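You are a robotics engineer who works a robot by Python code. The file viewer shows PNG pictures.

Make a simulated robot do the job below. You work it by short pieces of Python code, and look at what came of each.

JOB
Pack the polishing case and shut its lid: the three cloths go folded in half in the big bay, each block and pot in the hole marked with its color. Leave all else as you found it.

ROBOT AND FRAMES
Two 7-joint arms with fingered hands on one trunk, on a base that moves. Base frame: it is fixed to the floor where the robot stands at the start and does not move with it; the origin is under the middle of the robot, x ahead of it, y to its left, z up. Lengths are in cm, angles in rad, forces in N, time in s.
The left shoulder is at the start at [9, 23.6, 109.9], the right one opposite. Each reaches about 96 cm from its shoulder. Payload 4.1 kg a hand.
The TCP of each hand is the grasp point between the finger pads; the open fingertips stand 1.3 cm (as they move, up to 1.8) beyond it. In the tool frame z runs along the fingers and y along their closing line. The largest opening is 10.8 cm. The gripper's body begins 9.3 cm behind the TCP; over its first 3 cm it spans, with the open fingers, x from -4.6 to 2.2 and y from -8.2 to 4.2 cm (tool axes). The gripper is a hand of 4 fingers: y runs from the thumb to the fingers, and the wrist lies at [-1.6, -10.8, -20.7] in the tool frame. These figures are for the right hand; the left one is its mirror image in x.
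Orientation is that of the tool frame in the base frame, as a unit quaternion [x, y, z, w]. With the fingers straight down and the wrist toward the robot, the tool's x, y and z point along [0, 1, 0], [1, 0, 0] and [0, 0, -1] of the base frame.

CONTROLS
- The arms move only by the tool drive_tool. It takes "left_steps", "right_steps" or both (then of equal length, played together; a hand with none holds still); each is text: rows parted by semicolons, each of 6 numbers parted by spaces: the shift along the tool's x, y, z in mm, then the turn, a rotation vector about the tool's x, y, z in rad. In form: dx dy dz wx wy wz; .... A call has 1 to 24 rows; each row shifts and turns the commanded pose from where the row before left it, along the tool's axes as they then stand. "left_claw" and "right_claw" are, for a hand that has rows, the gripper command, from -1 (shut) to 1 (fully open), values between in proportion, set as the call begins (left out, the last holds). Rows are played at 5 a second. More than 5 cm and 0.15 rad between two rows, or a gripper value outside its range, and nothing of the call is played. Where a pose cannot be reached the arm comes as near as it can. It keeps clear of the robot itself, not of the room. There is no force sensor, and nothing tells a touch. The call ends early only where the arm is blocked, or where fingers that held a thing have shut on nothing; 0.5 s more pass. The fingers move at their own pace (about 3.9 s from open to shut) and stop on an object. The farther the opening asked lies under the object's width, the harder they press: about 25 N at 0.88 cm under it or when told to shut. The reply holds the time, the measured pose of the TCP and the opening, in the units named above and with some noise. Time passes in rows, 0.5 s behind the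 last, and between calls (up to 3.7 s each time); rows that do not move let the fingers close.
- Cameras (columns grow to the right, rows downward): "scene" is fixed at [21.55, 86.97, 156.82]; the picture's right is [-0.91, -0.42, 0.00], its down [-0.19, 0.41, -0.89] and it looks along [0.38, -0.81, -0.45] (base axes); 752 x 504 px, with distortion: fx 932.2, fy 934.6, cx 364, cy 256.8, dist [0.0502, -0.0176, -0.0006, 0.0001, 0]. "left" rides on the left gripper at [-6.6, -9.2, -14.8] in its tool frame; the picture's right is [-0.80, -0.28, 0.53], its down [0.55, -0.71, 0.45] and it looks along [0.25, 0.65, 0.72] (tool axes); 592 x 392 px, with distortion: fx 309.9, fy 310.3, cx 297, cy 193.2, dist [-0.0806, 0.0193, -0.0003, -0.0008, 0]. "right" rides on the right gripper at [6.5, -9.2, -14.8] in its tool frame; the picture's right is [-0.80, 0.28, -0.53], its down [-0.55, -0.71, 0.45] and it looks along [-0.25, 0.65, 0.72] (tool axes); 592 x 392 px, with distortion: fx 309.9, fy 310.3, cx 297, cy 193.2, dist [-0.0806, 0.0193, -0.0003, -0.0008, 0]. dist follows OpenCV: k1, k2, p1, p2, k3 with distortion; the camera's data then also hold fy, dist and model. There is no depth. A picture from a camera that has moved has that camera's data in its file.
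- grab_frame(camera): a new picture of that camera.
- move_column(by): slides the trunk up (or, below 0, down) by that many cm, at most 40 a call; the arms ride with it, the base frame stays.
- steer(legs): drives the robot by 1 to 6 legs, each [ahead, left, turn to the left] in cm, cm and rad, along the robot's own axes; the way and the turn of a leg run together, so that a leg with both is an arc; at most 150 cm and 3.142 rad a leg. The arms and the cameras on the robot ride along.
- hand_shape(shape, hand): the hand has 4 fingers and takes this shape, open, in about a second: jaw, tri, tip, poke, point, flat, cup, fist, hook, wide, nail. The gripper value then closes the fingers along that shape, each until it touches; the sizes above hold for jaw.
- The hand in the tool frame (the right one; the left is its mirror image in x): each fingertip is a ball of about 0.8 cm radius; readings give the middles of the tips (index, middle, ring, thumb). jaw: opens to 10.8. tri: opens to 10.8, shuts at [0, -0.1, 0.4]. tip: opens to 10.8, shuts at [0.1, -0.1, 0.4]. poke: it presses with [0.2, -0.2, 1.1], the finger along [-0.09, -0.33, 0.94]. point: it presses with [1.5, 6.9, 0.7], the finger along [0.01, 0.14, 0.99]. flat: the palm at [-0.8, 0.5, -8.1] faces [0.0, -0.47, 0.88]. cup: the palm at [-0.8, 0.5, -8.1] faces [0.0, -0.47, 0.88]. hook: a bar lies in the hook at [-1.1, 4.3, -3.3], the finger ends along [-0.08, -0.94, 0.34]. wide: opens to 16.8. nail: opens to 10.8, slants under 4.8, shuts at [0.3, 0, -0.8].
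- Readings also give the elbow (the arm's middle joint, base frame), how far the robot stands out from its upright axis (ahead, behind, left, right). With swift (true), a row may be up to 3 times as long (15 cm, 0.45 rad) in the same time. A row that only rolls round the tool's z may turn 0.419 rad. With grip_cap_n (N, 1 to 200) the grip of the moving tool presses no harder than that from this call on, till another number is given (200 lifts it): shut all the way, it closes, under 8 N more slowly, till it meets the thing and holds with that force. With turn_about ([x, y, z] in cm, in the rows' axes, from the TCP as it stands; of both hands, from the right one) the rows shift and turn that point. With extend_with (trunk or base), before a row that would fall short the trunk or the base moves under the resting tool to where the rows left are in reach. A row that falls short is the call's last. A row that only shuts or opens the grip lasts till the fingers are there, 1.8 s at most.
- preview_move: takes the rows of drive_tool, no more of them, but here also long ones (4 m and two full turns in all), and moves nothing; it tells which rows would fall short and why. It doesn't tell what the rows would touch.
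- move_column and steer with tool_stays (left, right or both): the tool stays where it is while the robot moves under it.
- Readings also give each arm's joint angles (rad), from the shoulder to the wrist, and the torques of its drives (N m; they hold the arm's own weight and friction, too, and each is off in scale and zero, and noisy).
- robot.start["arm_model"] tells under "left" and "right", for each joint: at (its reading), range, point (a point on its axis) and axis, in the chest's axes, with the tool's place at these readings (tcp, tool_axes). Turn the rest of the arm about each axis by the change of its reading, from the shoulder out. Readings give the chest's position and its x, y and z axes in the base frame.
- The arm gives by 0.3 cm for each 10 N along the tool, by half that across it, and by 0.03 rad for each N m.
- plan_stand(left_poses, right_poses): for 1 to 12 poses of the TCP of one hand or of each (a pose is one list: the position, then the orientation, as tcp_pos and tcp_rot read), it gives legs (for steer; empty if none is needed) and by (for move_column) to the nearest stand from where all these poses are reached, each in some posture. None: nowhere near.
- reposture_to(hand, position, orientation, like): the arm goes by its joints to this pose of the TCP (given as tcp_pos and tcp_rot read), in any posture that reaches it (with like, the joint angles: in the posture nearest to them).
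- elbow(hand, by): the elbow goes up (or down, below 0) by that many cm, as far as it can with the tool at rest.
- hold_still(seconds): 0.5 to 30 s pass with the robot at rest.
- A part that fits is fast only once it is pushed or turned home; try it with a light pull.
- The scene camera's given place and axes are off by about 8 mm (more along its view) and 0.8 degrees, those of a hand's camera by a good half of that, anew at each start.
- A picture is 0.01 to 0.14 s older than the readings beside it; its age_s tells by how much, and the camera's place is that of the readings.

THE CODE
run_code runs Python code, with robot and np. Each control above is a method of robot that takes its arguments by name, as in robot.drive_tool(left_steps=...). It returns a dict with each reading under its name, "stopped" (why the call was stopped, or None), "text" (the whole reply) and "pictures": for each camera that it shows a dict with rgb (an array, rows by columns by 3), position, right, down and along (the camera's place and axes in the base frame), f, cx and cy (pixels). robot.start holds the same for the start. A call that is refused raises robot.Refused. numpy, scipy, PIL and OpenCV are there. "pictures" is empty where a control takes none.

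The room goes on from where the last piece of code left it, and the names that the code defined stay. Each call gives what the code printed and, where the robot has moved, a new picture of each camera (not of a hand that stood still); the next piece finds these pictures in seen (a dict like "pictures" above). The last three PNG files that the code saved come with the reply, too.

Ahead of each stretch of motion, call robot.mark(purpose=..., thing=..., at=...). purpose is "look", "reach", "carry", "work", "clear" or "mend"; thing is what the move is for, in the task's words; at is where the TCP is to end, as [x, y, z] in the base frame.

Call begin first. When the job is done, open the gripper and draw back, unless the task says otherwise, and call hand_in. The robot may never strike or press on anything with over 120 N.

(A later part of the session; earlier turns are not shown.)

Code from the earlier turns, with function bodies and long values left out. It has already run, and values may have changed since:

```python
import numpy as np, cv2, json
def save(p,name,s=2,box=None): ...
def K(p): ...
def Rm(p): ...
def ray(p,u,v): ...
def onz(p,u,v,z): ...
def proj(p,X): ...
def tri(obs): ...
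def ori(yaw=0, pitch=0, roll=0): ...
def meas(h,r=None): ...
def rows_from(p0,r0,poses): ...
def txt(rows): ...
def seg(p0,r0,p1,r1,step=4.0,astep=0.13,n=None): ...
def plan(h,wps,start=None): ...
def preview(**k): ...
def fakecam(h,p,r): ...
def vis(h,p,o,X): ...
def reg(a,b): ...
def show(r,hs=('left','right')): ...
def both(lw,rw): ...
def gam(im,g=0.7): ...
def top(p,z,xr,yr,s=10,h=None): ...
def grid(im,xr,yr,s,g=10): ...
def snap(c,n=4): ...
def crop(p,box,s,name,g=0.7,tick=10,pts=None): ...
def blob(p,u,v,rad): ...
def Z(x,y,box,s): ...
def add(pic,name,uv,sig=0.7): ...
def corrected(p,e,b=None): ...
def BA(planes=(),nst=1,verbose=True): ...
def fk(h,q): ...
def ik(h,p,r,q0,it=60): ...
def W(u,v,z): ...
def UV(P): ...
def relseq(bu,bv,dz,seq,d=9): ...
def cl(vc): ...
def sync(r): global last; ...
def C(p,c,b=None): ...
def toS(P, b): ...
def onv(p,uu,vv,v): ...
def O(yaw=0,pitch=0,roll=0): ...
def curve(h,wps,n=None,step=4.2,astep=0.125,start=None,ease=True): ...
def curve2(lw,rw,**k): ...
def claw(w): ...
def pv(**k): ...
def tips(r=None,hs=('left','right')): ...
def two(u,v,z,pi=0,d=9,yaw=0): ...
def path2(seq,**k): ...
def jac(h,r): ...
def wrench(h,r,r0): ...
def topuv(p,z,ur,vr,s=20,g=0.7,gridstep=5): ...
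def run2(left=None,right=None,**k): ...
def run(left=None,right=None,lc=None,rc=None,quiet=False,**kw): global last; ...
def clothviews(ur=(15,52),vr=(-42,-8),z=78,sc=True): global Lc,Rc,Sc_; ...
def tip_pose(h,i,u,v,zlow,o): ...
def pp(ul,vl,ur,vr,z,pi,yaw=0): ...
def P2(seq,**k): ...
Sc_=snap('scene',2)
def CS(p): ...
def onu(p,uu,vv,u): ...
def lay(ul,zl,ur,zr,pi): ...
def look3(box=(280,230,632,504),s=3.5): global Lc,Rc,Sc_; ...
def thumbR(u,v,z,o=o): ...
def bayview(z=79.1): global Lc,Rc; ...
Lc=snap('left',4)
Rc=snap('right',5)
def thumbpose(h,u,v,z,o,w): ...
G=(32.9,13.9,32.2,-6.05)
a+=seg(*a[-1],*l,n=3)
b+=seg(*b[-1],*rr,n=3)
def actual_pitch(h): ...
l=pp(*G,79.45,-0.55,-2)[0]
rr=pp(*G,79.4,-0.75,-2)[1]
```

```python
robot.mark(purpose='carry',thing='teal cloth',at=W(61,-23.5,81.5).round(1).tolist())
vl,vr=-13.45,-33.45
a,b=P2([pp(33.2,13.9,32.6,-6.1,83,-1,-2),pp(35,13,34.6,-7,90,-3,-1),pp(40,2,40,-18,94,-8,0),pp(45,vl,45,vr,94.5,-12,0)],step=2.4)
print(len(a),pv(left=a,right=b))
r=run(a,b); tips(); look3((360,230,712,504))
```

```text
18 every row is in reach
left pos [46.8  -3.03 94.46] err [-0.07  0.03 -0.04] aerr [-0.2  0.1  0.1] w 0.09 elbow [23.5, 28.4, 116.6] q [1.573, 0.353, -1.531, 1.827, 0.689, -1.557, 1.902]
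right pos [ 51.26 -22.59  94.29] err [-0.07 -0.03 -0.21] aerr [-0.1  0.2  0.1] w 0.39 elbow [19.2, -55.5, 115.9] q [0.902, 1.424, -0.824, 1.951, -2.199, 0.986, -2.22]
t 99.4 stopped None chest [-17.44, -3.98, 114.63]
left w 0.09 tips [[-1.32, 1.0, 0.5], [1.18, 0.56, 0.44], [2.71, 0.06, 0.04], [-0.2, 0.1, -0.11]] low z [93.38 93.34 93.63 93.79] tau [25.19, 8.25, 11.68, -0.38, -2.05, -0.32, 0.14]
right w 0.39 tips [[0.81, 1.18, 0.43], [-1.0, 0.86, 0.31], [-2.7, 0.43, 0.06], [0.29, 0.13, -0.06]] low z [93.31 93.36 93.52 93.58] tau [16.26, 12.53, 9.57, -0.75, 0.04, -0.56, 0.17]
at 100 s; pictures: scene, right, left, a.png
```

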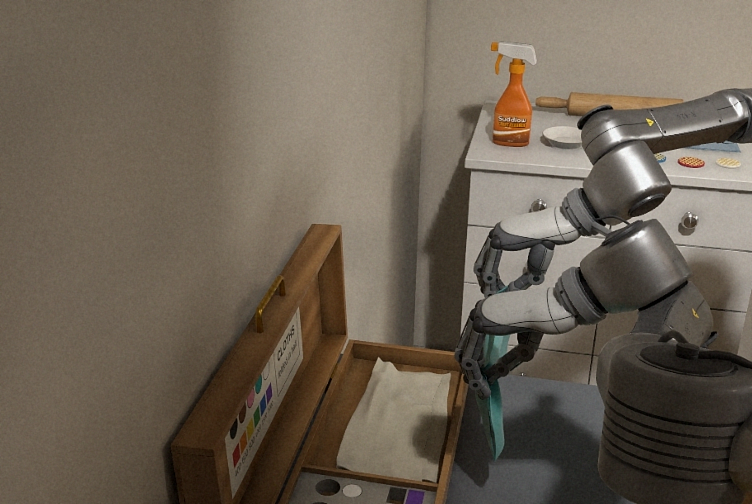

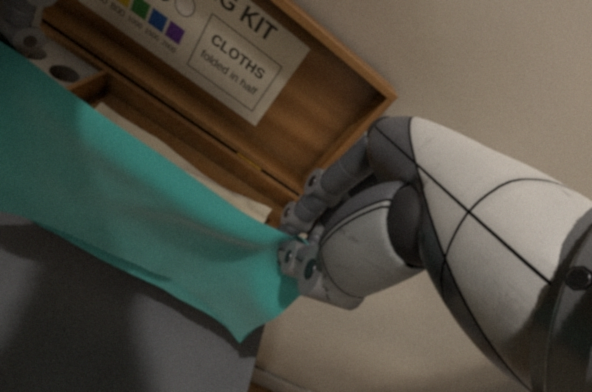

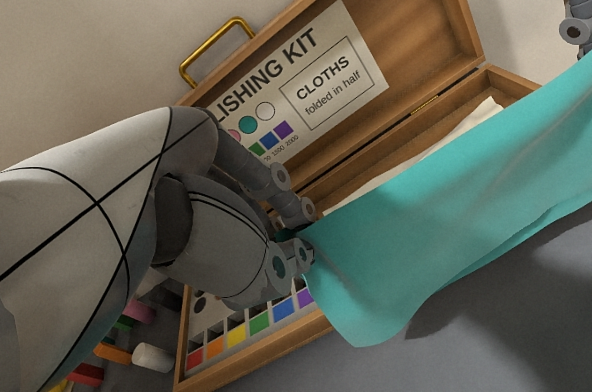

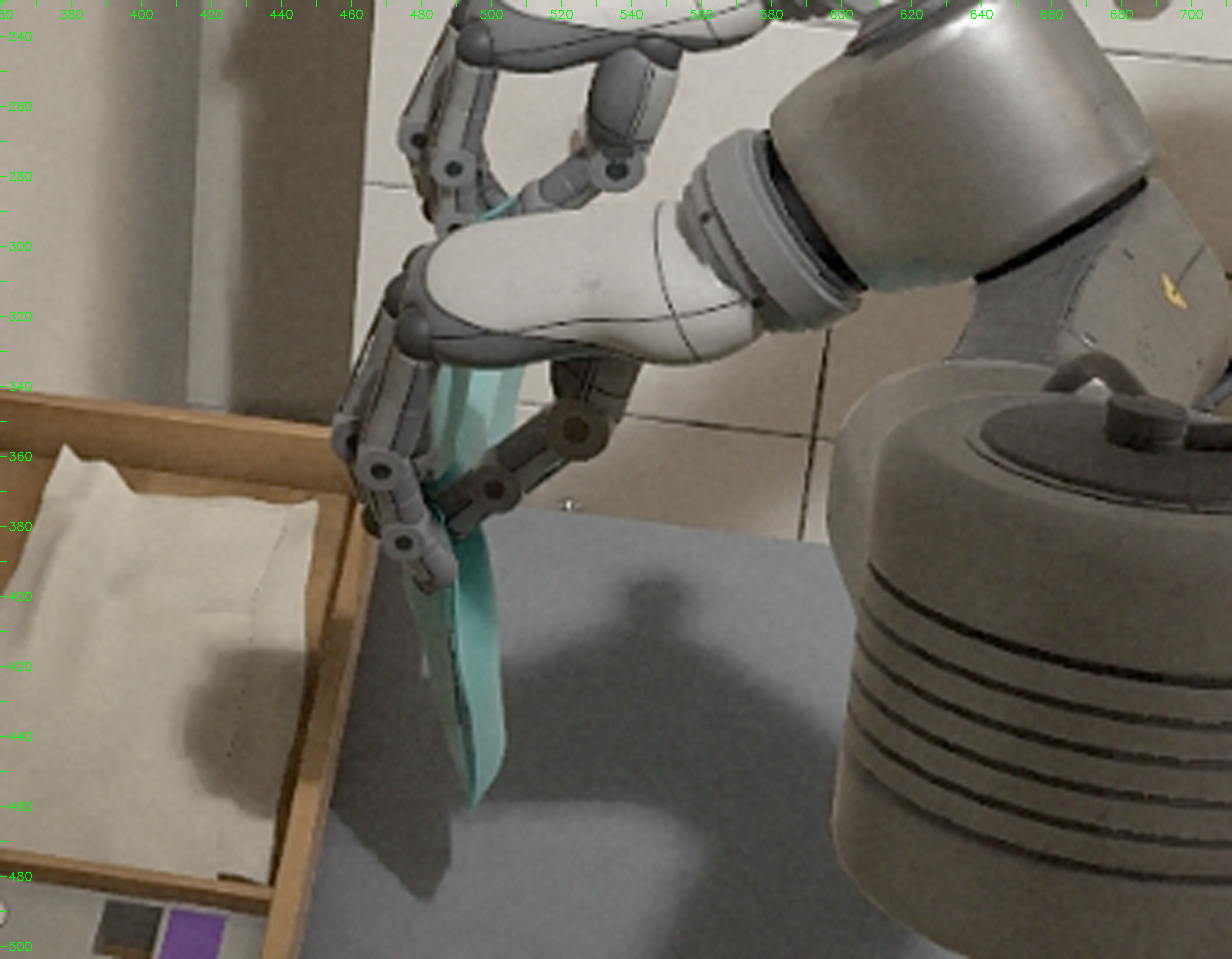

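```python
s_,l_,r_=CS(Sc_),C(Lc,'left'),C(Rc,'right')
P,e=tri([(s_,495,460),(l_,354,347)]); print('left corner',UV(P).round(1),e, [onv(s_,495,460,v).round(1) for v in(-11,-12,-13)])
print('right corner',[onu(r_,240,343,u).round(1) for u in(44,45,46)])
print('mid edge',[onu(r_,120,272,u).round(1) for u in(45,46)],[onu(l_,520,245,u).round(1) for u in(45,46)])
crop(Lc,(270,130,592,380),4,'b.png',g=0.6); crop(Rc,(0,130,320,380),4,'c.png',g=0.6)
```

```text
left corner [ 43.2 -11.1  84.2] [0.1, 0.1] [array([ 43.1, -11. ,  84.2]), array([ 43.1, -12. ,  83.5]), array([ 43.2, -13. ,  82.7])]
right corner [array([ 44. , -36.1,  82.7]), array([ 45. , -36.9,  80.6]), array([ 46. , -37.7,  78.5])]
mid edge [array([ 45., -25.,  82.]), array([ 46. , -24.8,  79.9])] [array([ 45. , -25.4,  82.6]), array([ 46. , -25.9,  80.6])]
at 100 s; pictures: b.png, c.png
```

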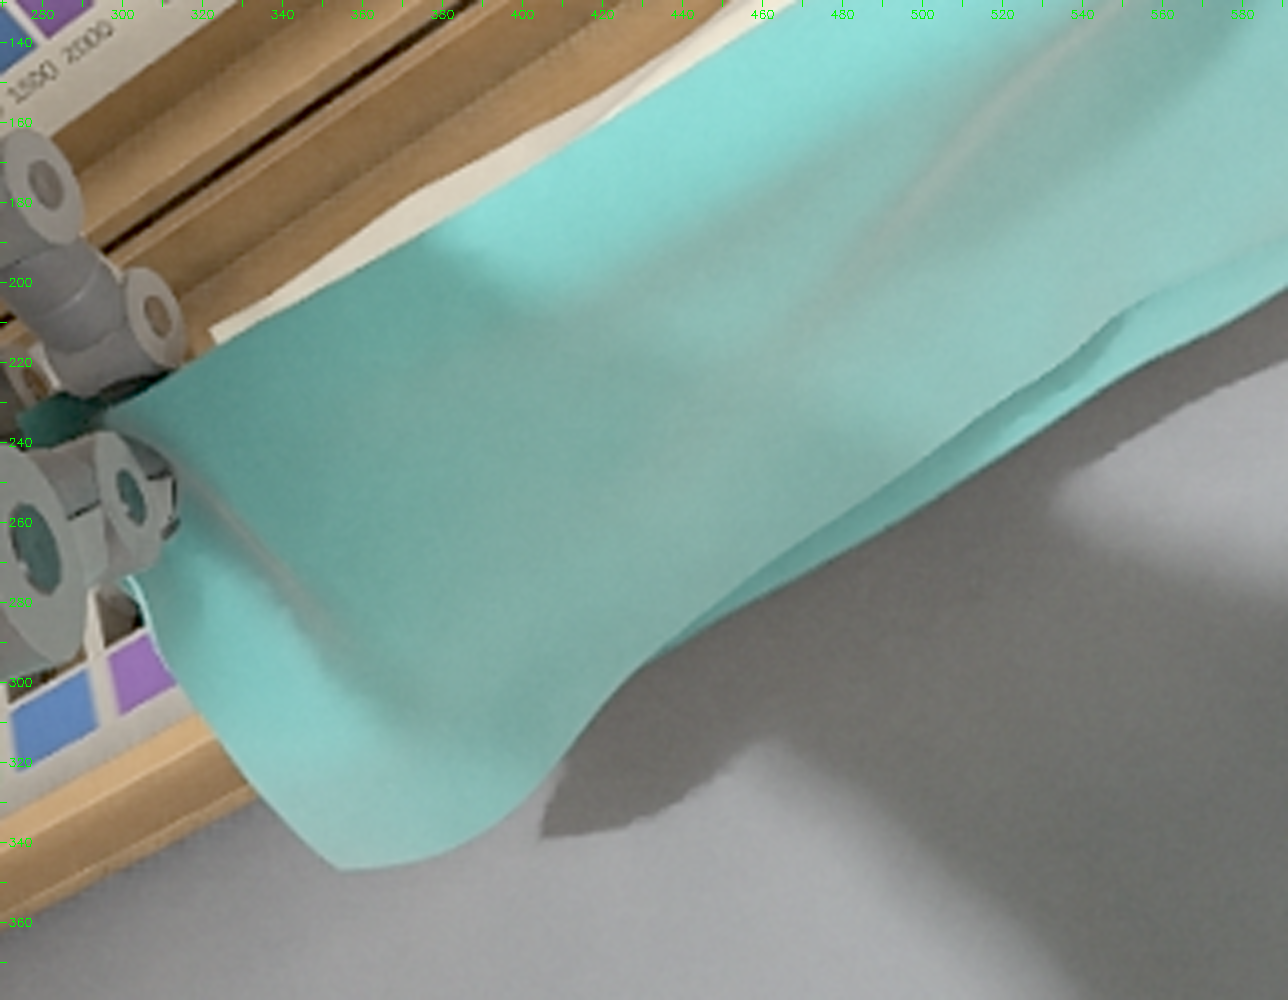

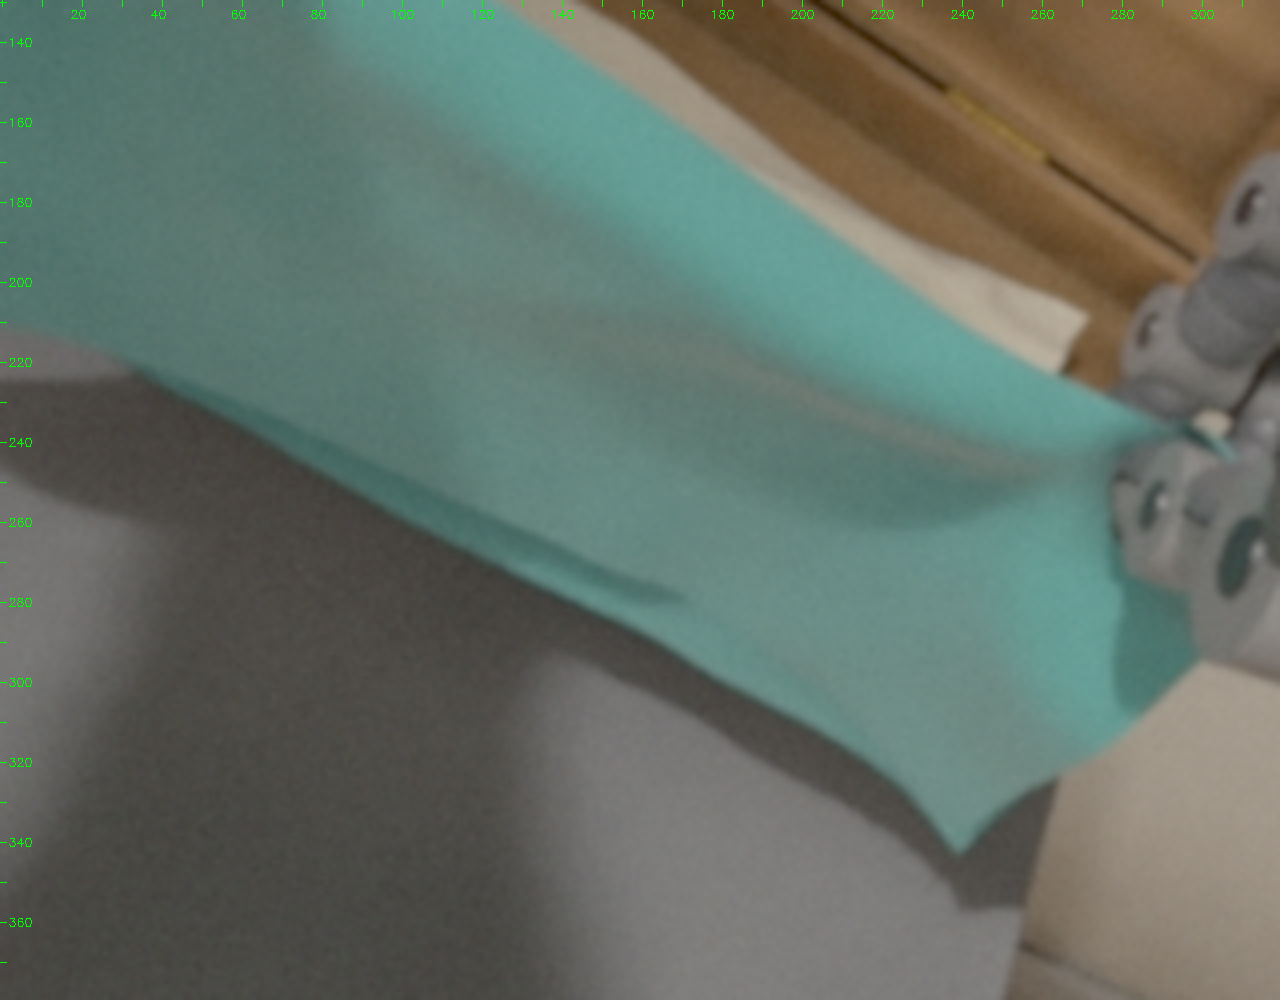

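```python
seq=[lay(49.5,93.3,49.5,93.5,-12),lay(52.4,90.9,52.4,91.2,-12),lay(57.2,86.6,57.3,86.8,-13),lay(61.0,82.0,61.2,82.2,-13)]
a,b=P2(seq,step=1.4)
print(len(a),pv(left=a,right=b))
r=run(a,b); look3()
```

```text
16 every row is in reach
left pos [62.42  0.42 81.98] err [-0.04 -0.09 -0.02] aerr [0.1 0.2 0. ] w 0.09 elbow [23.2, 22.1, 108.2] q [1.422, 0.133, -1.656, 1.063, 0.597, -1.047, 1.684]
right pos [ 67.07 -18.99  81.94] err [-0.05 -0.05 -0.26] aerr [-0.1  0.5  0.1] w 0.39 elbow [27.4, -45.1, 106.7] q [0.951, 1.005, -0.944, 1.265, -2.258, 0.712, -2.513]
t 103.4 stopped None chest [-17.33, -3.95, 114.68]
at 103 s; pictures: scene, right, left, a.png
```

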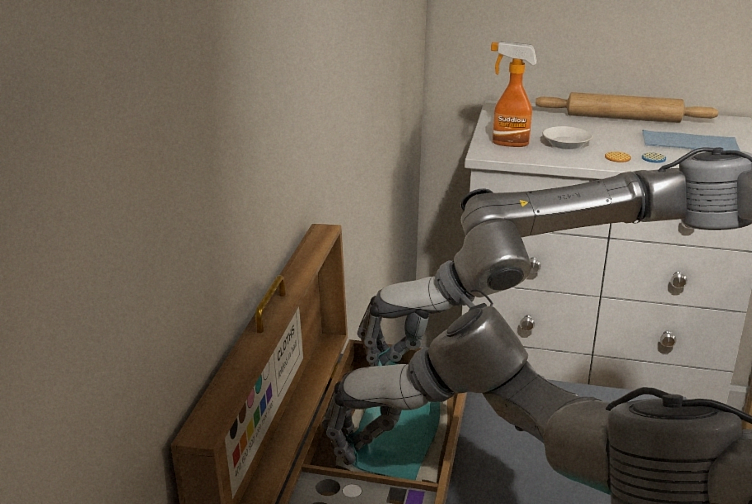

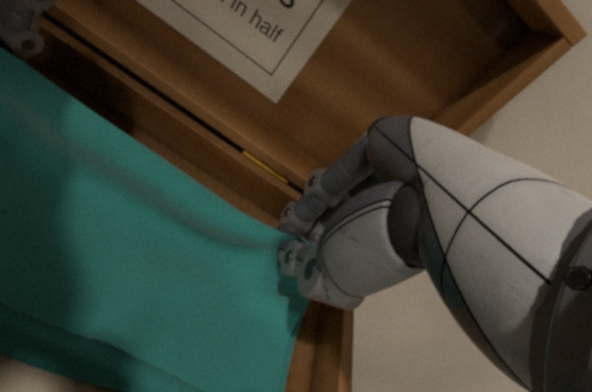

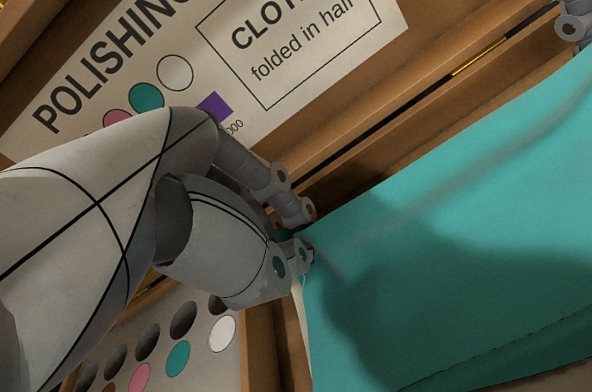

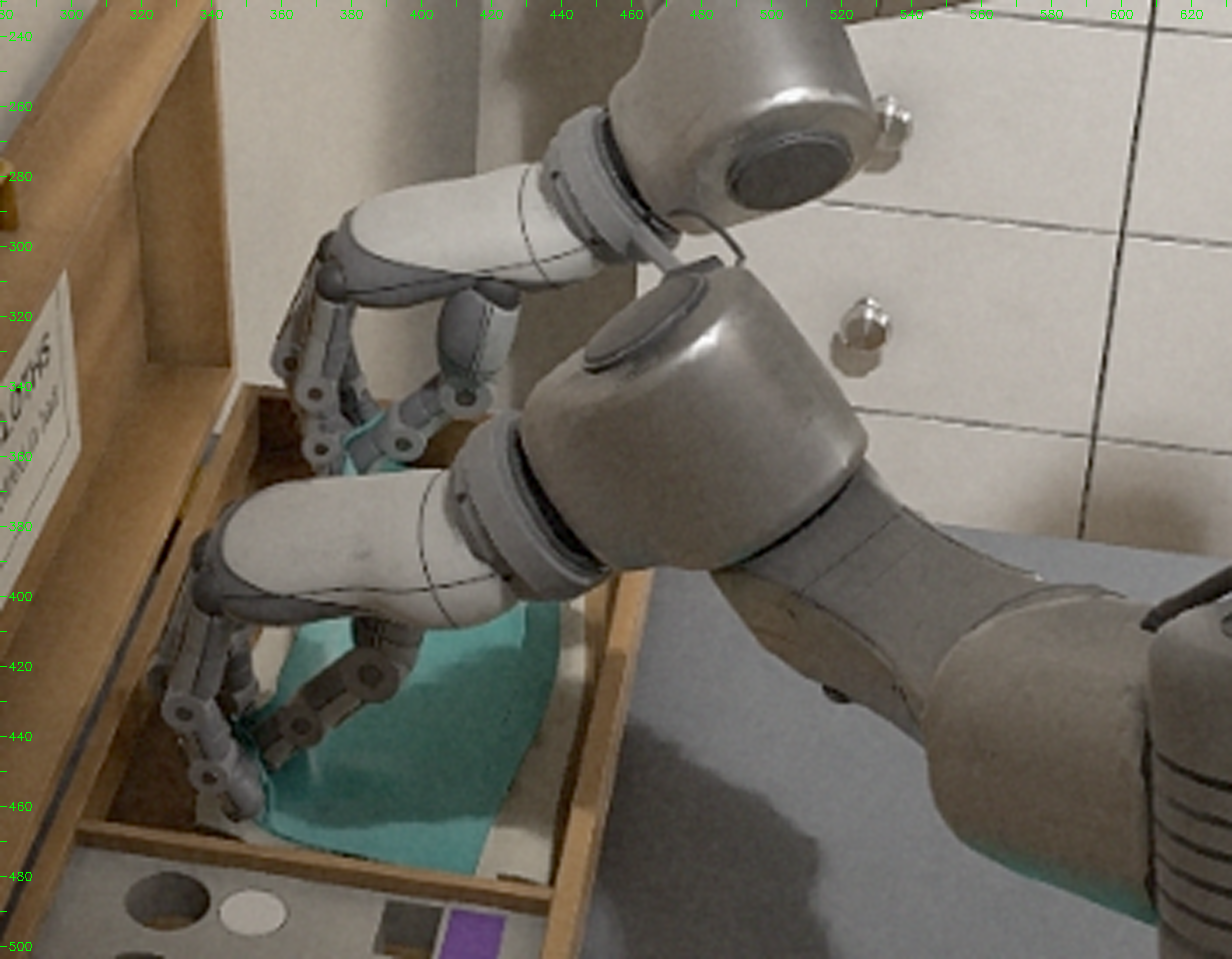

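```python
robot.mark(purpose='clear',thing='teal cloth',at=W(52,-23.5,91).round(1).tolist())
a,b=P2([lay(62.0,82.0,62.2,82.2,-14)],n=5,ease=False)
s=(a[-1],b[-1]); sq=[lay(63.2,82.4,63.3,82.6,-15),lay(63.0,85,63.0,85,-14),lay(57,90,57,90,-6),(( W(52,-12,91),O(0,-2)),(W(52,-32,91),O(0,-2)))]
a2=curve('left',[x[0] for x in sq],start=s[0],step=1.8); b2=curve('right',[x[1] for x in sq],start=s[1],step=1.8,n=len(a2))
r=run(a+a2,b+b2,lc=claw(3),rc=claw(3)); look3(); bayview(79.7)
```

```text
left pos [ 5.331e+01 -8.000e-02  9.094e+01] err [-0.06  0.01 -0.06] aerr [0.1 0.1 0.1] w 3.23 elbow [23.5, 28.0, 115.7] q [1.552, 0.337, -1.524, 1.531, 0.866, -1.326, 1.674]
right pos [ 57.73 -19.56  90.79] err [-0.1   0.02 -0.21] aerr [-0.1  0.4  0.2] w 2.98 elbow [25.5, -49.4, 113.39] q [1.045, 1.199, -0.946, 1.581, -2.046, 1.044, -2.459]
t 107.7 stopped None chest [-17.37, -3.94, 114.75]
at 108 s; pictures: scene, right, left, a.png, b.png
```

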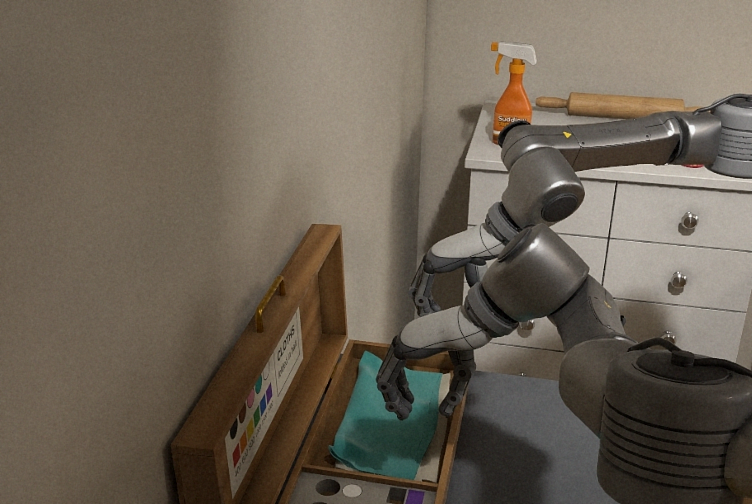

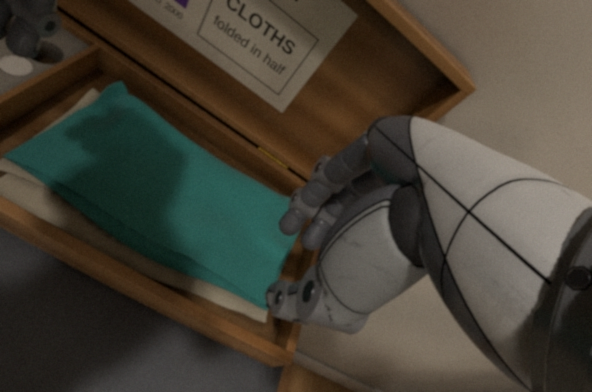

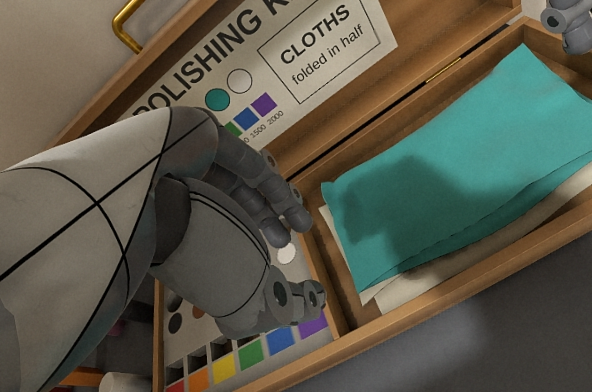

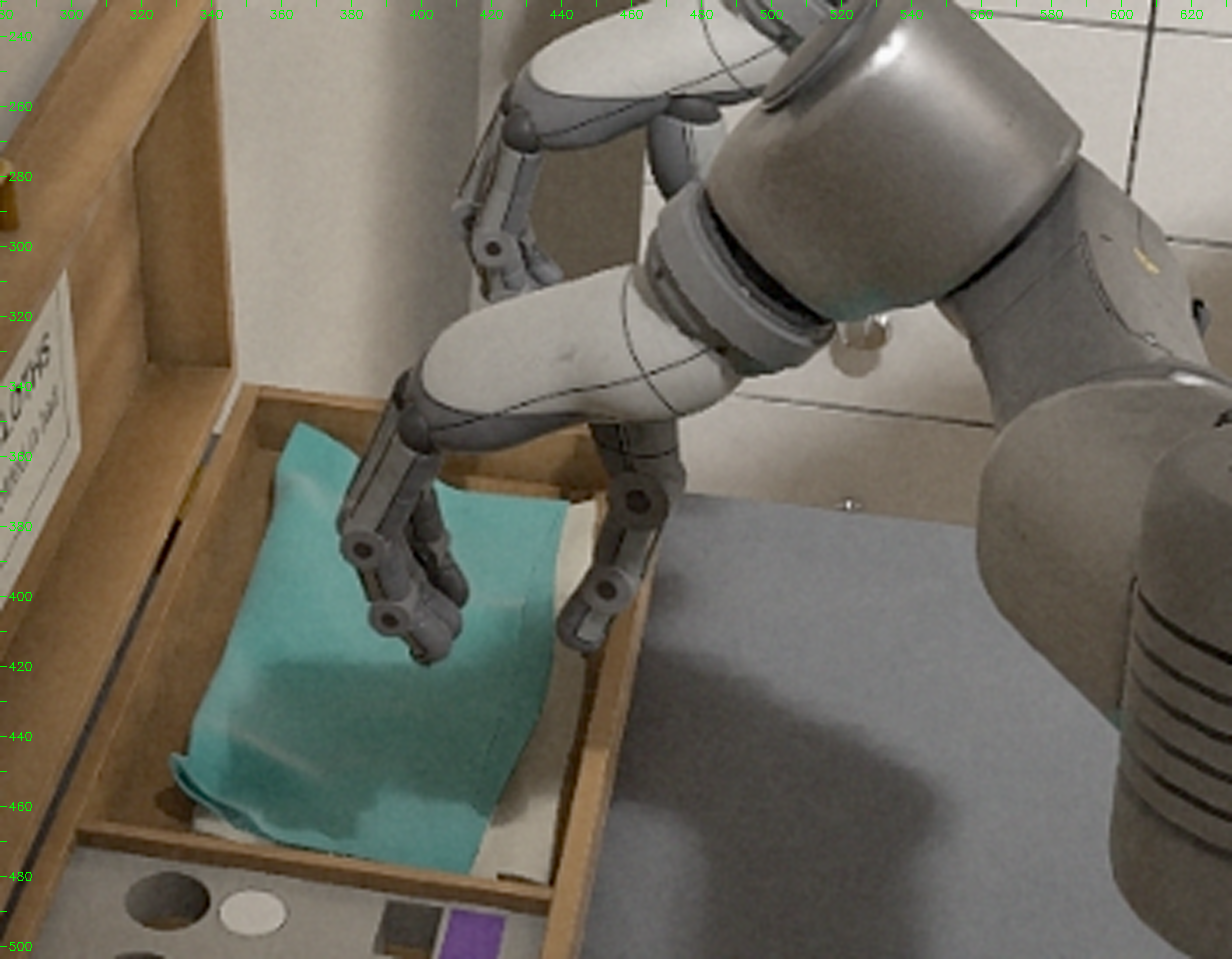

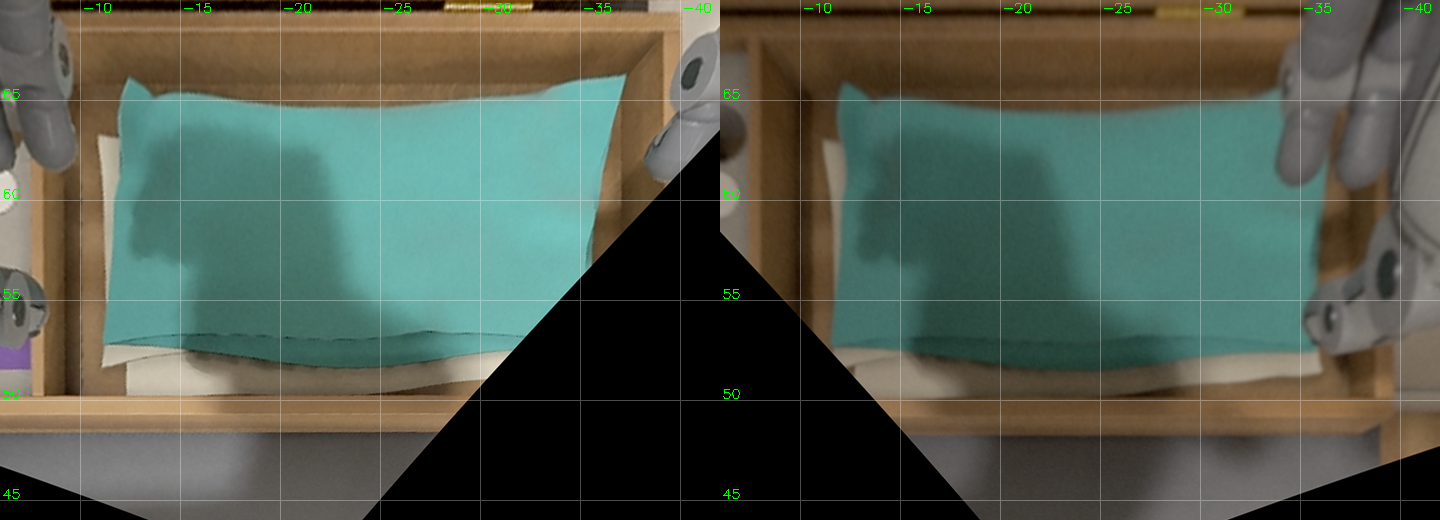

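```python
G=(32.5,42.1,32.5,22.3)
a,b=P2([pp(42,5,42,-15,93,0,0),pp(35,34,35,14,90,0,0),pp(*G,82,-0.5,0)],step=4.2)
l=pp(*G,79.0,-0.55,0)[0]; rr=pp(*G,79.0,-0.7,0)[1]
a+=seg(*a[-1],*l,n=3); b+=seg(*b[-1],*rr,n=3)
txt_=pv(left=a,right=b); print(len(a),txt_)
if txt_.startswith('every'):
    robot.mark(purpose='reach',thing='yellow cloth',at=W(32.5,32.2,79.2).round(1).tolist())
    r=run(a,b,lc=claw(7.3),rc=claw(7.3)); tips()
    print([actual_pitch(h) for h in('left','right')])
    clothviews((15,52),(15,49),sc=False)
```

```text
19 every row is in reach
left pos [22.16 48.43 79.28] err [-0.12  0.14  0.28] aerr [ 0.1  0.1 -0.2] w 7.16 elbow [-14.8, 59.5, 118.6] q [0.84, 1.644, -1.595, 2.21, 0.22, -0.637, 1.613]
right pos [26.45 29.16 79.27] err [-0.25  0.17  0.27] aerr [0.1 0.2 0. ] w 7.04 elbow [28.2, -5.1, 108.2] q [1.435, 0.014, -1.396, 1.414, -2.419, 1.541, -1.424]
t 111.9 stopped None chest [-17.81, -3.64, 114.57]
left w 7.16 tips [[-0.89, 4.39, 0.53], [1.03, 4.31, 0.4], [2.67, 4.56, 0.04], [0.51, -4.35, 0.37]] low z [77.99 78.12 78.48 78.07] tau [7.36, 12.46, 3.03, 1.01, 0.3, -0.09, -0.06]
right w 7.04 tips [[0.84, 4.44, 0.38], [-1.04, 4.43, 0.42], [-2.74, 4.4, -0.03], [-0.52, -4.43, 0.22]] low z [78.13 78.09 78.53 78.21] tau [15.03, 2.66, 5.19, -0.09, 0.88, 0.02, -0.05]
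[np.float64(-0.5), np.float64(-0.5)]
at 112 s; pictures: scene, right, left, b.png
```

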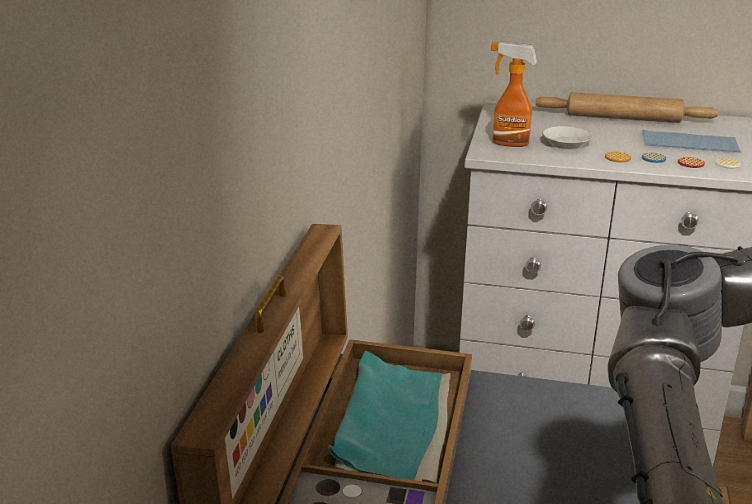

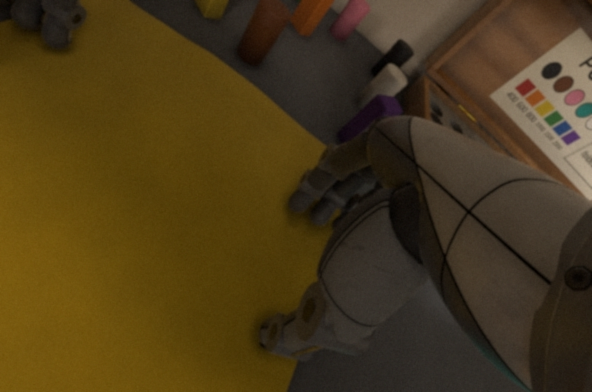

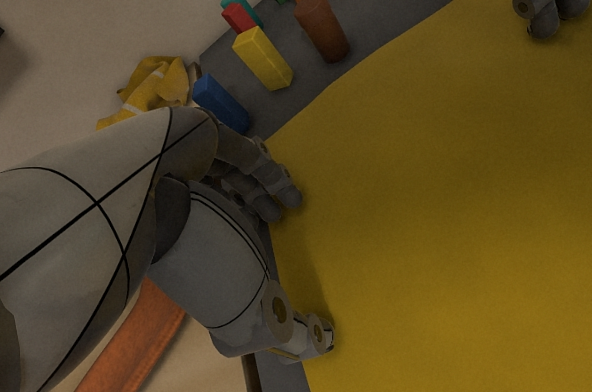

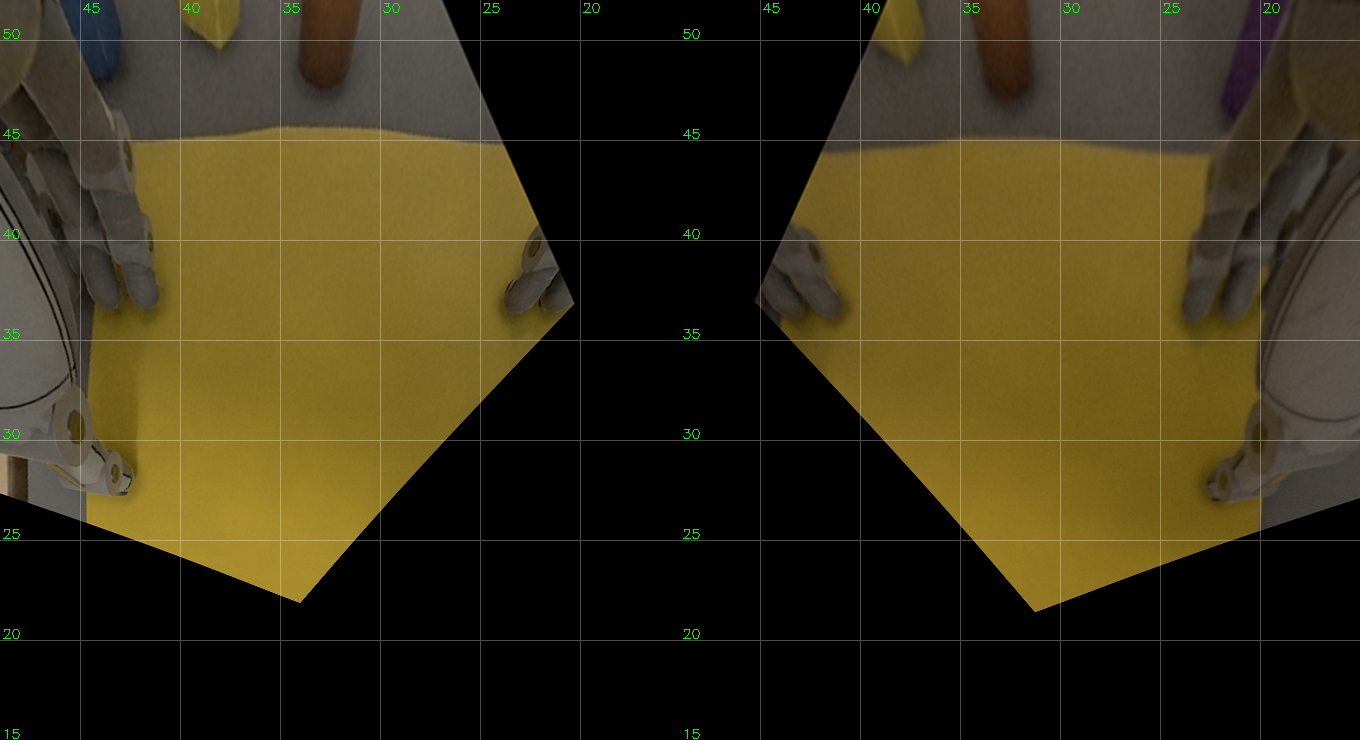

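```python
LY,RY=Lc,Rc
robot.mark(purpose='work',thing='yellow cloth',at=W(32.5,32.2,79.3).round(1).tolist())
l=pp(*G,78.95,-0.55,0)[0]; rr=pp(*G,78.95,-0.7,0)[1]
l2=pp(*G,79.4,-0.55,0)[0]; r2=pp(*G,79.4,-0.7,0)[1]
r=run([l]*15+[l2]*4,[rr]*15+[r2]*4,lc=-1,rc=-1); tips()
clothviews((15,52),(15,49),sc=False)
```

```text
STOPPED stopped in row 10 (right hand): the held thing left the tool; the commanded pose is now the measured one
left pos [22.3  48.66 79.41] err [0. 0. 0.] aerr [0. 0. 0.] w 0.59 elbow [-15.0, 59.5, 118.6] q [0.833, 1.649, -1.588, 2.21, 0.208, -0.634, 1.623]
right pos [26.58 29.23 79.4 ] err [0. 0. 0.] aerr [0. 0. 0.] w 0.0 elbow [28.3, -5.1, 108.3] q [1.44, 0.017, -1.396, 1.419, -2.421, 1.545, -1.419]
t 116.5 stopped stopped in row 10 (right hand): the held thing left the tool; the commanded pose is now the measured one chest [-17.74, -3.53, 114.47]
left w 0.59 tips [[-1.11, 0.75, 0.48], [1.04, 0.91, 0.19], [2.71, 0.37, -0.01], [-0.17, -0.31, -0.11]] low z [78.15 78.44 78.62 78.71] tau [10.81, 15.32, 7.23, 1.24, -0.71, -0.19, 0.1]
right w 0.0 tips [[0.9, 0.9, 0.36], [-0.93, 0.71, 0.39], [-2.73, 0.14, 0.1], [0.18, -0.16, 0.32]] low z [78.26 78.22 78.5  78.28] tau [18.49, 3.98, 7.6, -0.45, -0.21, -0.1, 0.19]
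at 118 s; pictures: scene, right, left, b.png
```

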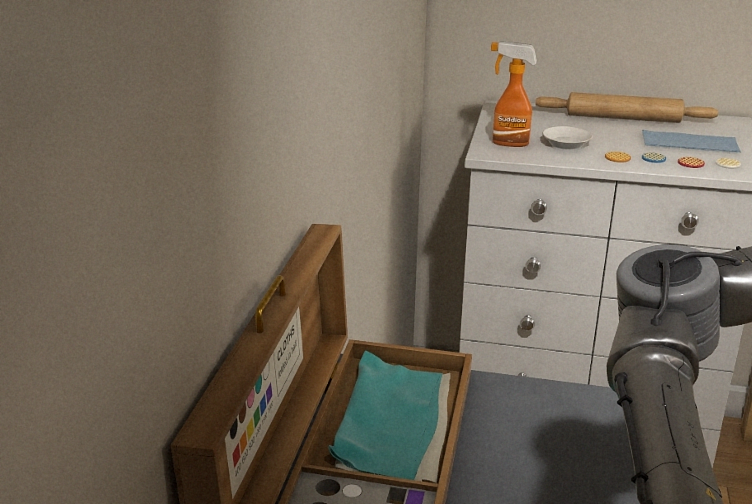

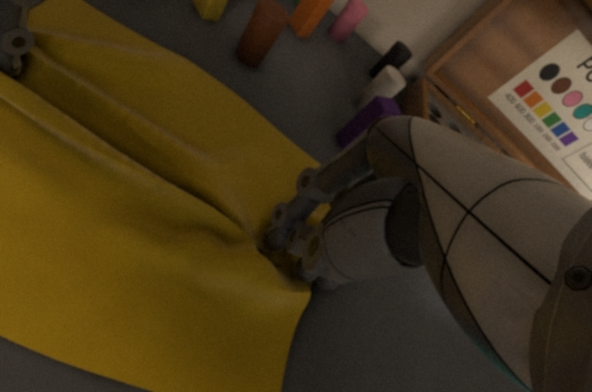

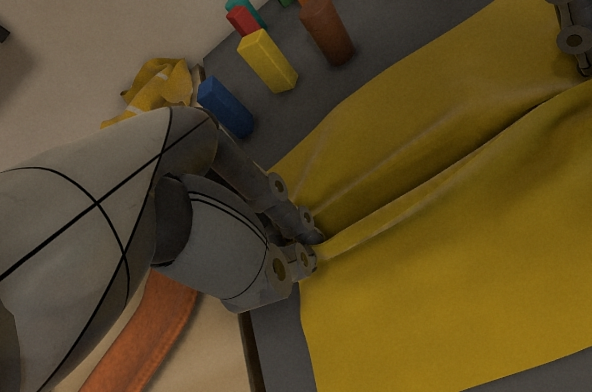

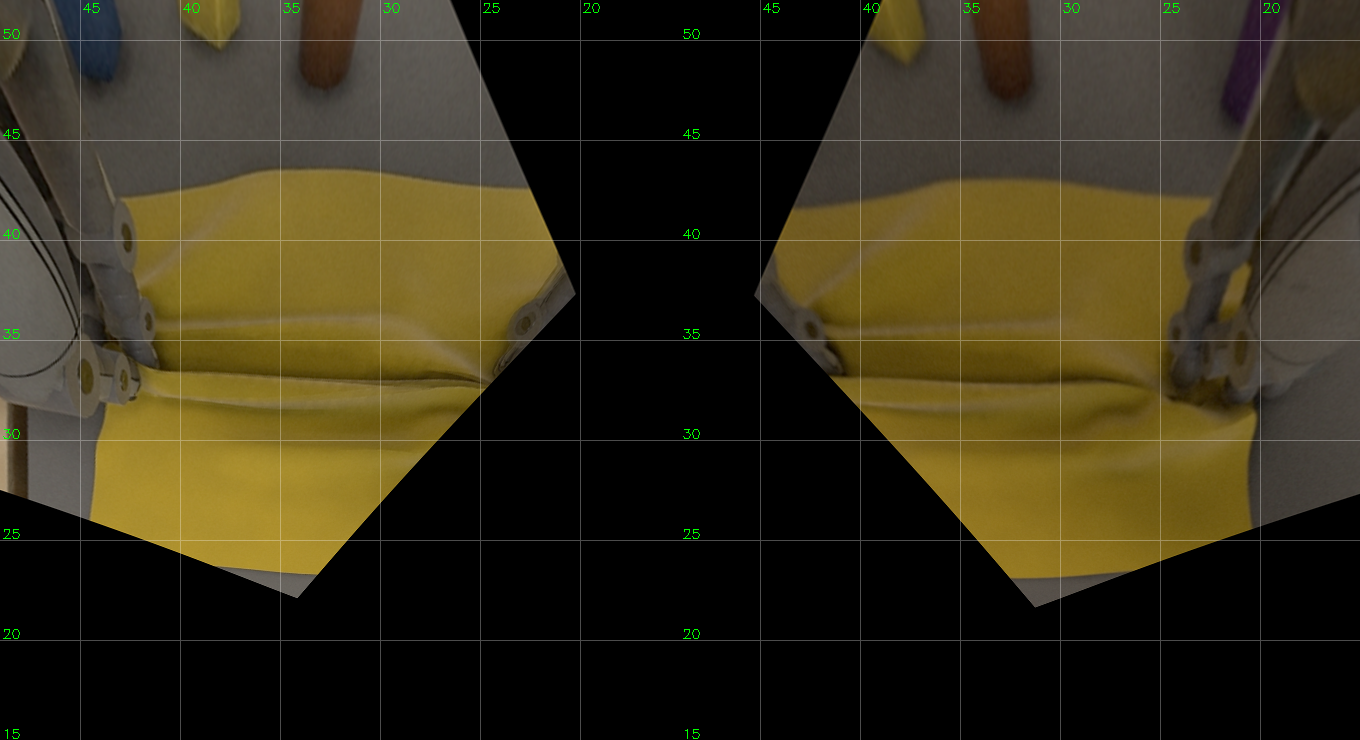

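```python
robot.mark(purpose='mend',thing='yellow cloth',at=W(32.5,22.3,79.3).round(1).tolist())
b=curve('right',[(W(32.8,22.3,81.5),O(0,-0.5)),(W(32.6,22.3,84),O(0,-0.5))],step=1.3)
r=run(right=b[:2],quiet=True)
r=run(right=b[2:]+[b[-1]]*4,rc=claw(5))
clothviews((15,52),(15,49),sc=False); Rc=snap('right',5); crop(Rc,(130,150,350,392),5,'a.png',g=0.5); crop(Lc,(440,0,592,220),5,'c.png',g=0.6)
```

```text
right pos [26.89 28.78 83.79] err [ 0.09 -0.24 -0.21] aerr [-0.1  0.1  0. ] w 4.96 elbow [29.2, -5.6, 111.2] q [1.503, 0.059, -1.347, 1.468, -2.349, 1.588, -1.436]
t 121.9 stopped None chest [-17.66, -3.51, 114.5]
at 122 s; pictures: scene, right, b.png, a.png, c.png
```

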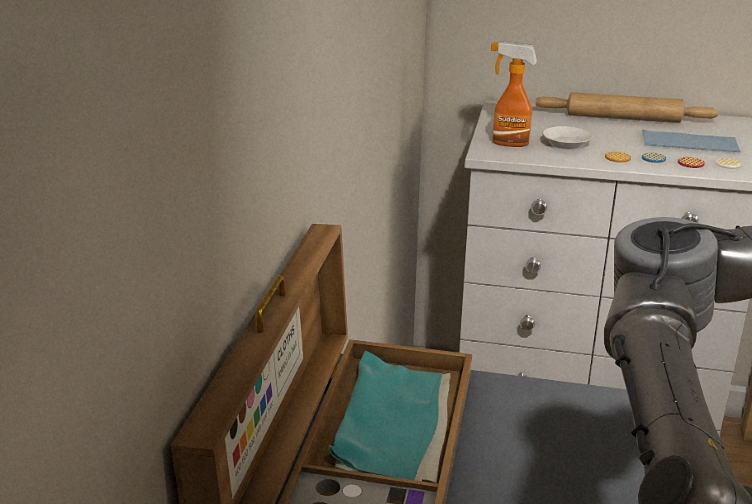

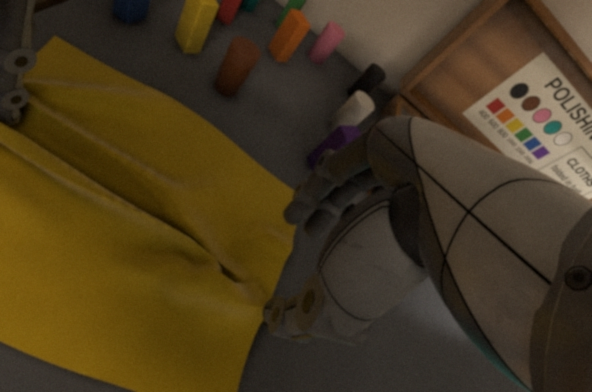

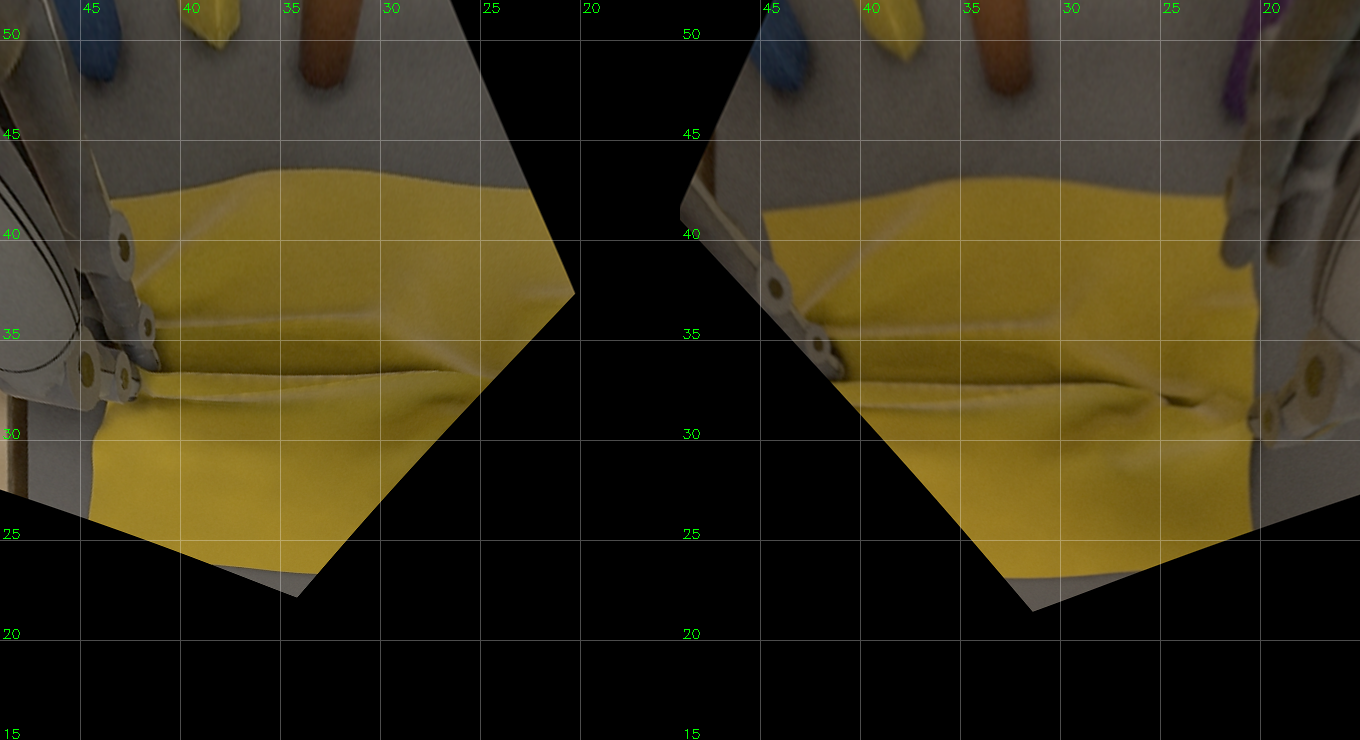

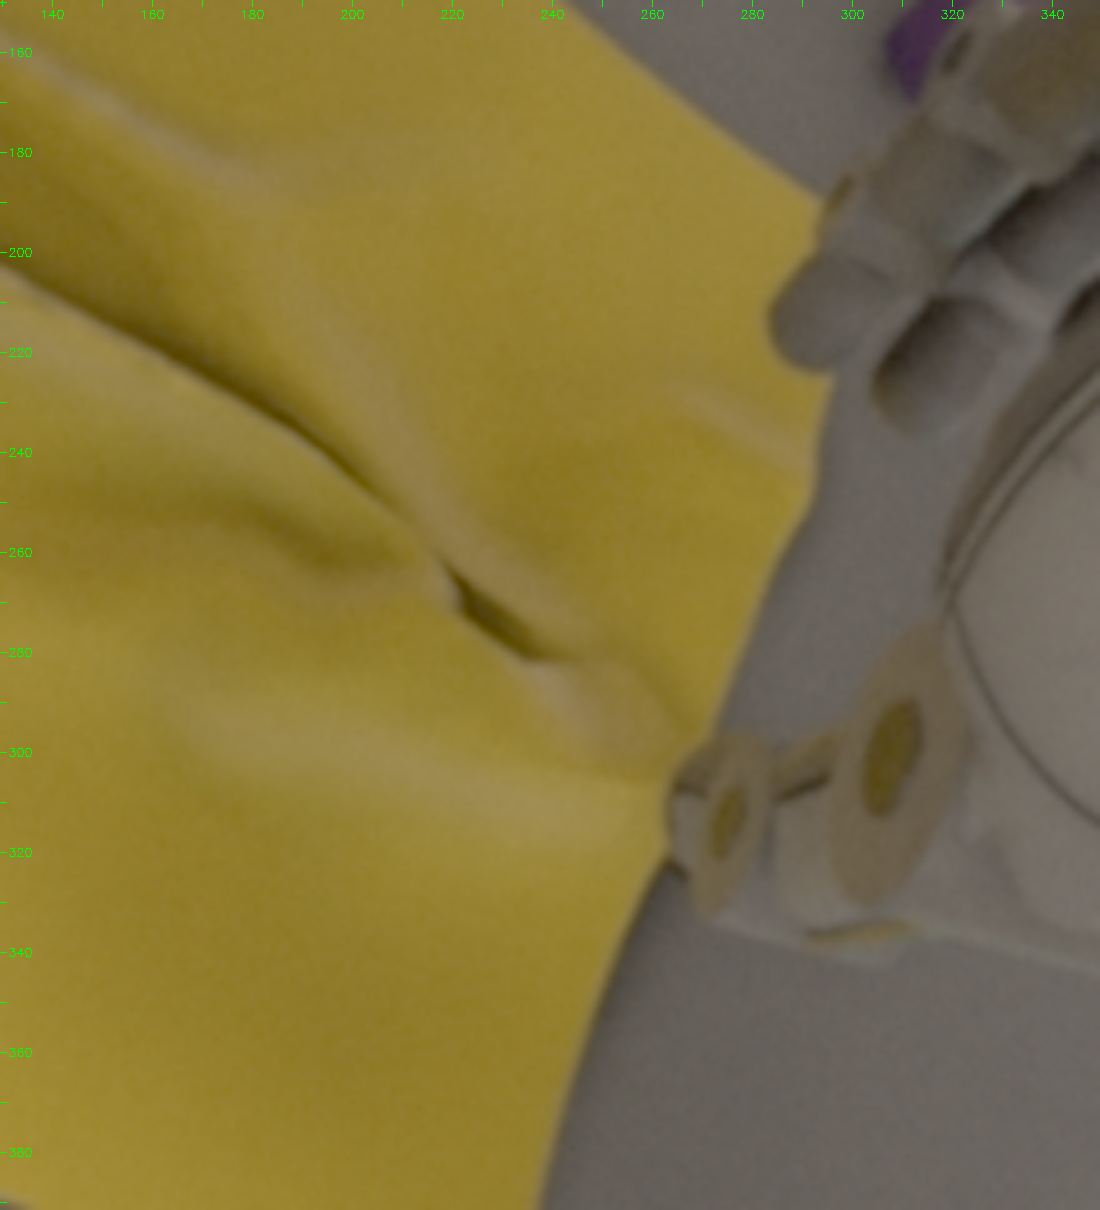

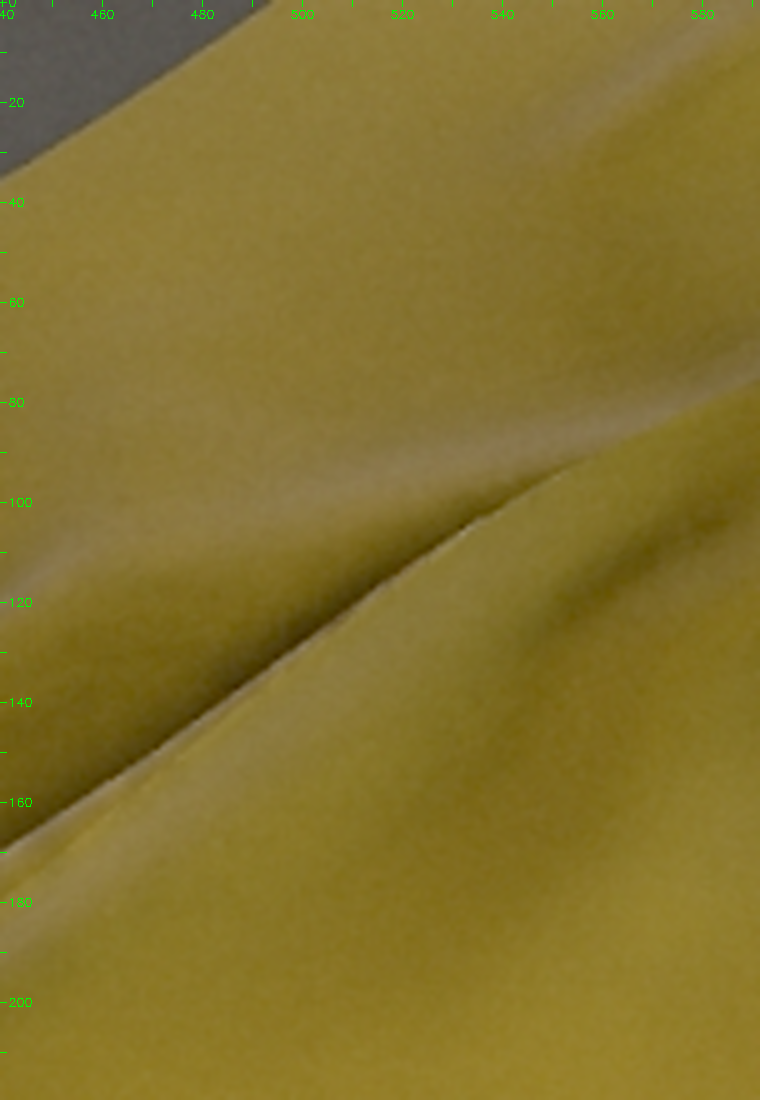

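```python
o=O(0,-12)
b=curve('right',[thumbpose('right',25.3,22.6,79.5,o,5)],step=1.8)
b+=seg(*b[-1],*thumbpose('right',25.3,22.6,77.88,o,5),n=2); b+=[b[-1]]
b+=seg(*b[-1],*thumbpose('right',20.4,22.9,77.88,o,5),n=7)
b+=curve('right',[thumbpose('right',20.6,22.9,80,o,5),(W(28,22.6,83),O(0,-1))],start=b[-1],step=1.8)
print(len(b),pv(right=b))
r=run(right=b); clothviews((15,52),(15,49),sc=False)
```

```text
19 every row is in reach
right pos [22.34 28.11 82.84] err [ 0.09 -0.17 -0.16] aerr [0.2 0.2 0.1] w 5.13 elbow [28.4, -4.1, 111.3] q [1.524, 0.019, -1.398, 1.553, -2.337, 1.635, -1.306]
t 126.2 stopped None chest [-17.68, -3.51, 114.38]
at 126 s; pictures: scene, right, b.png
```

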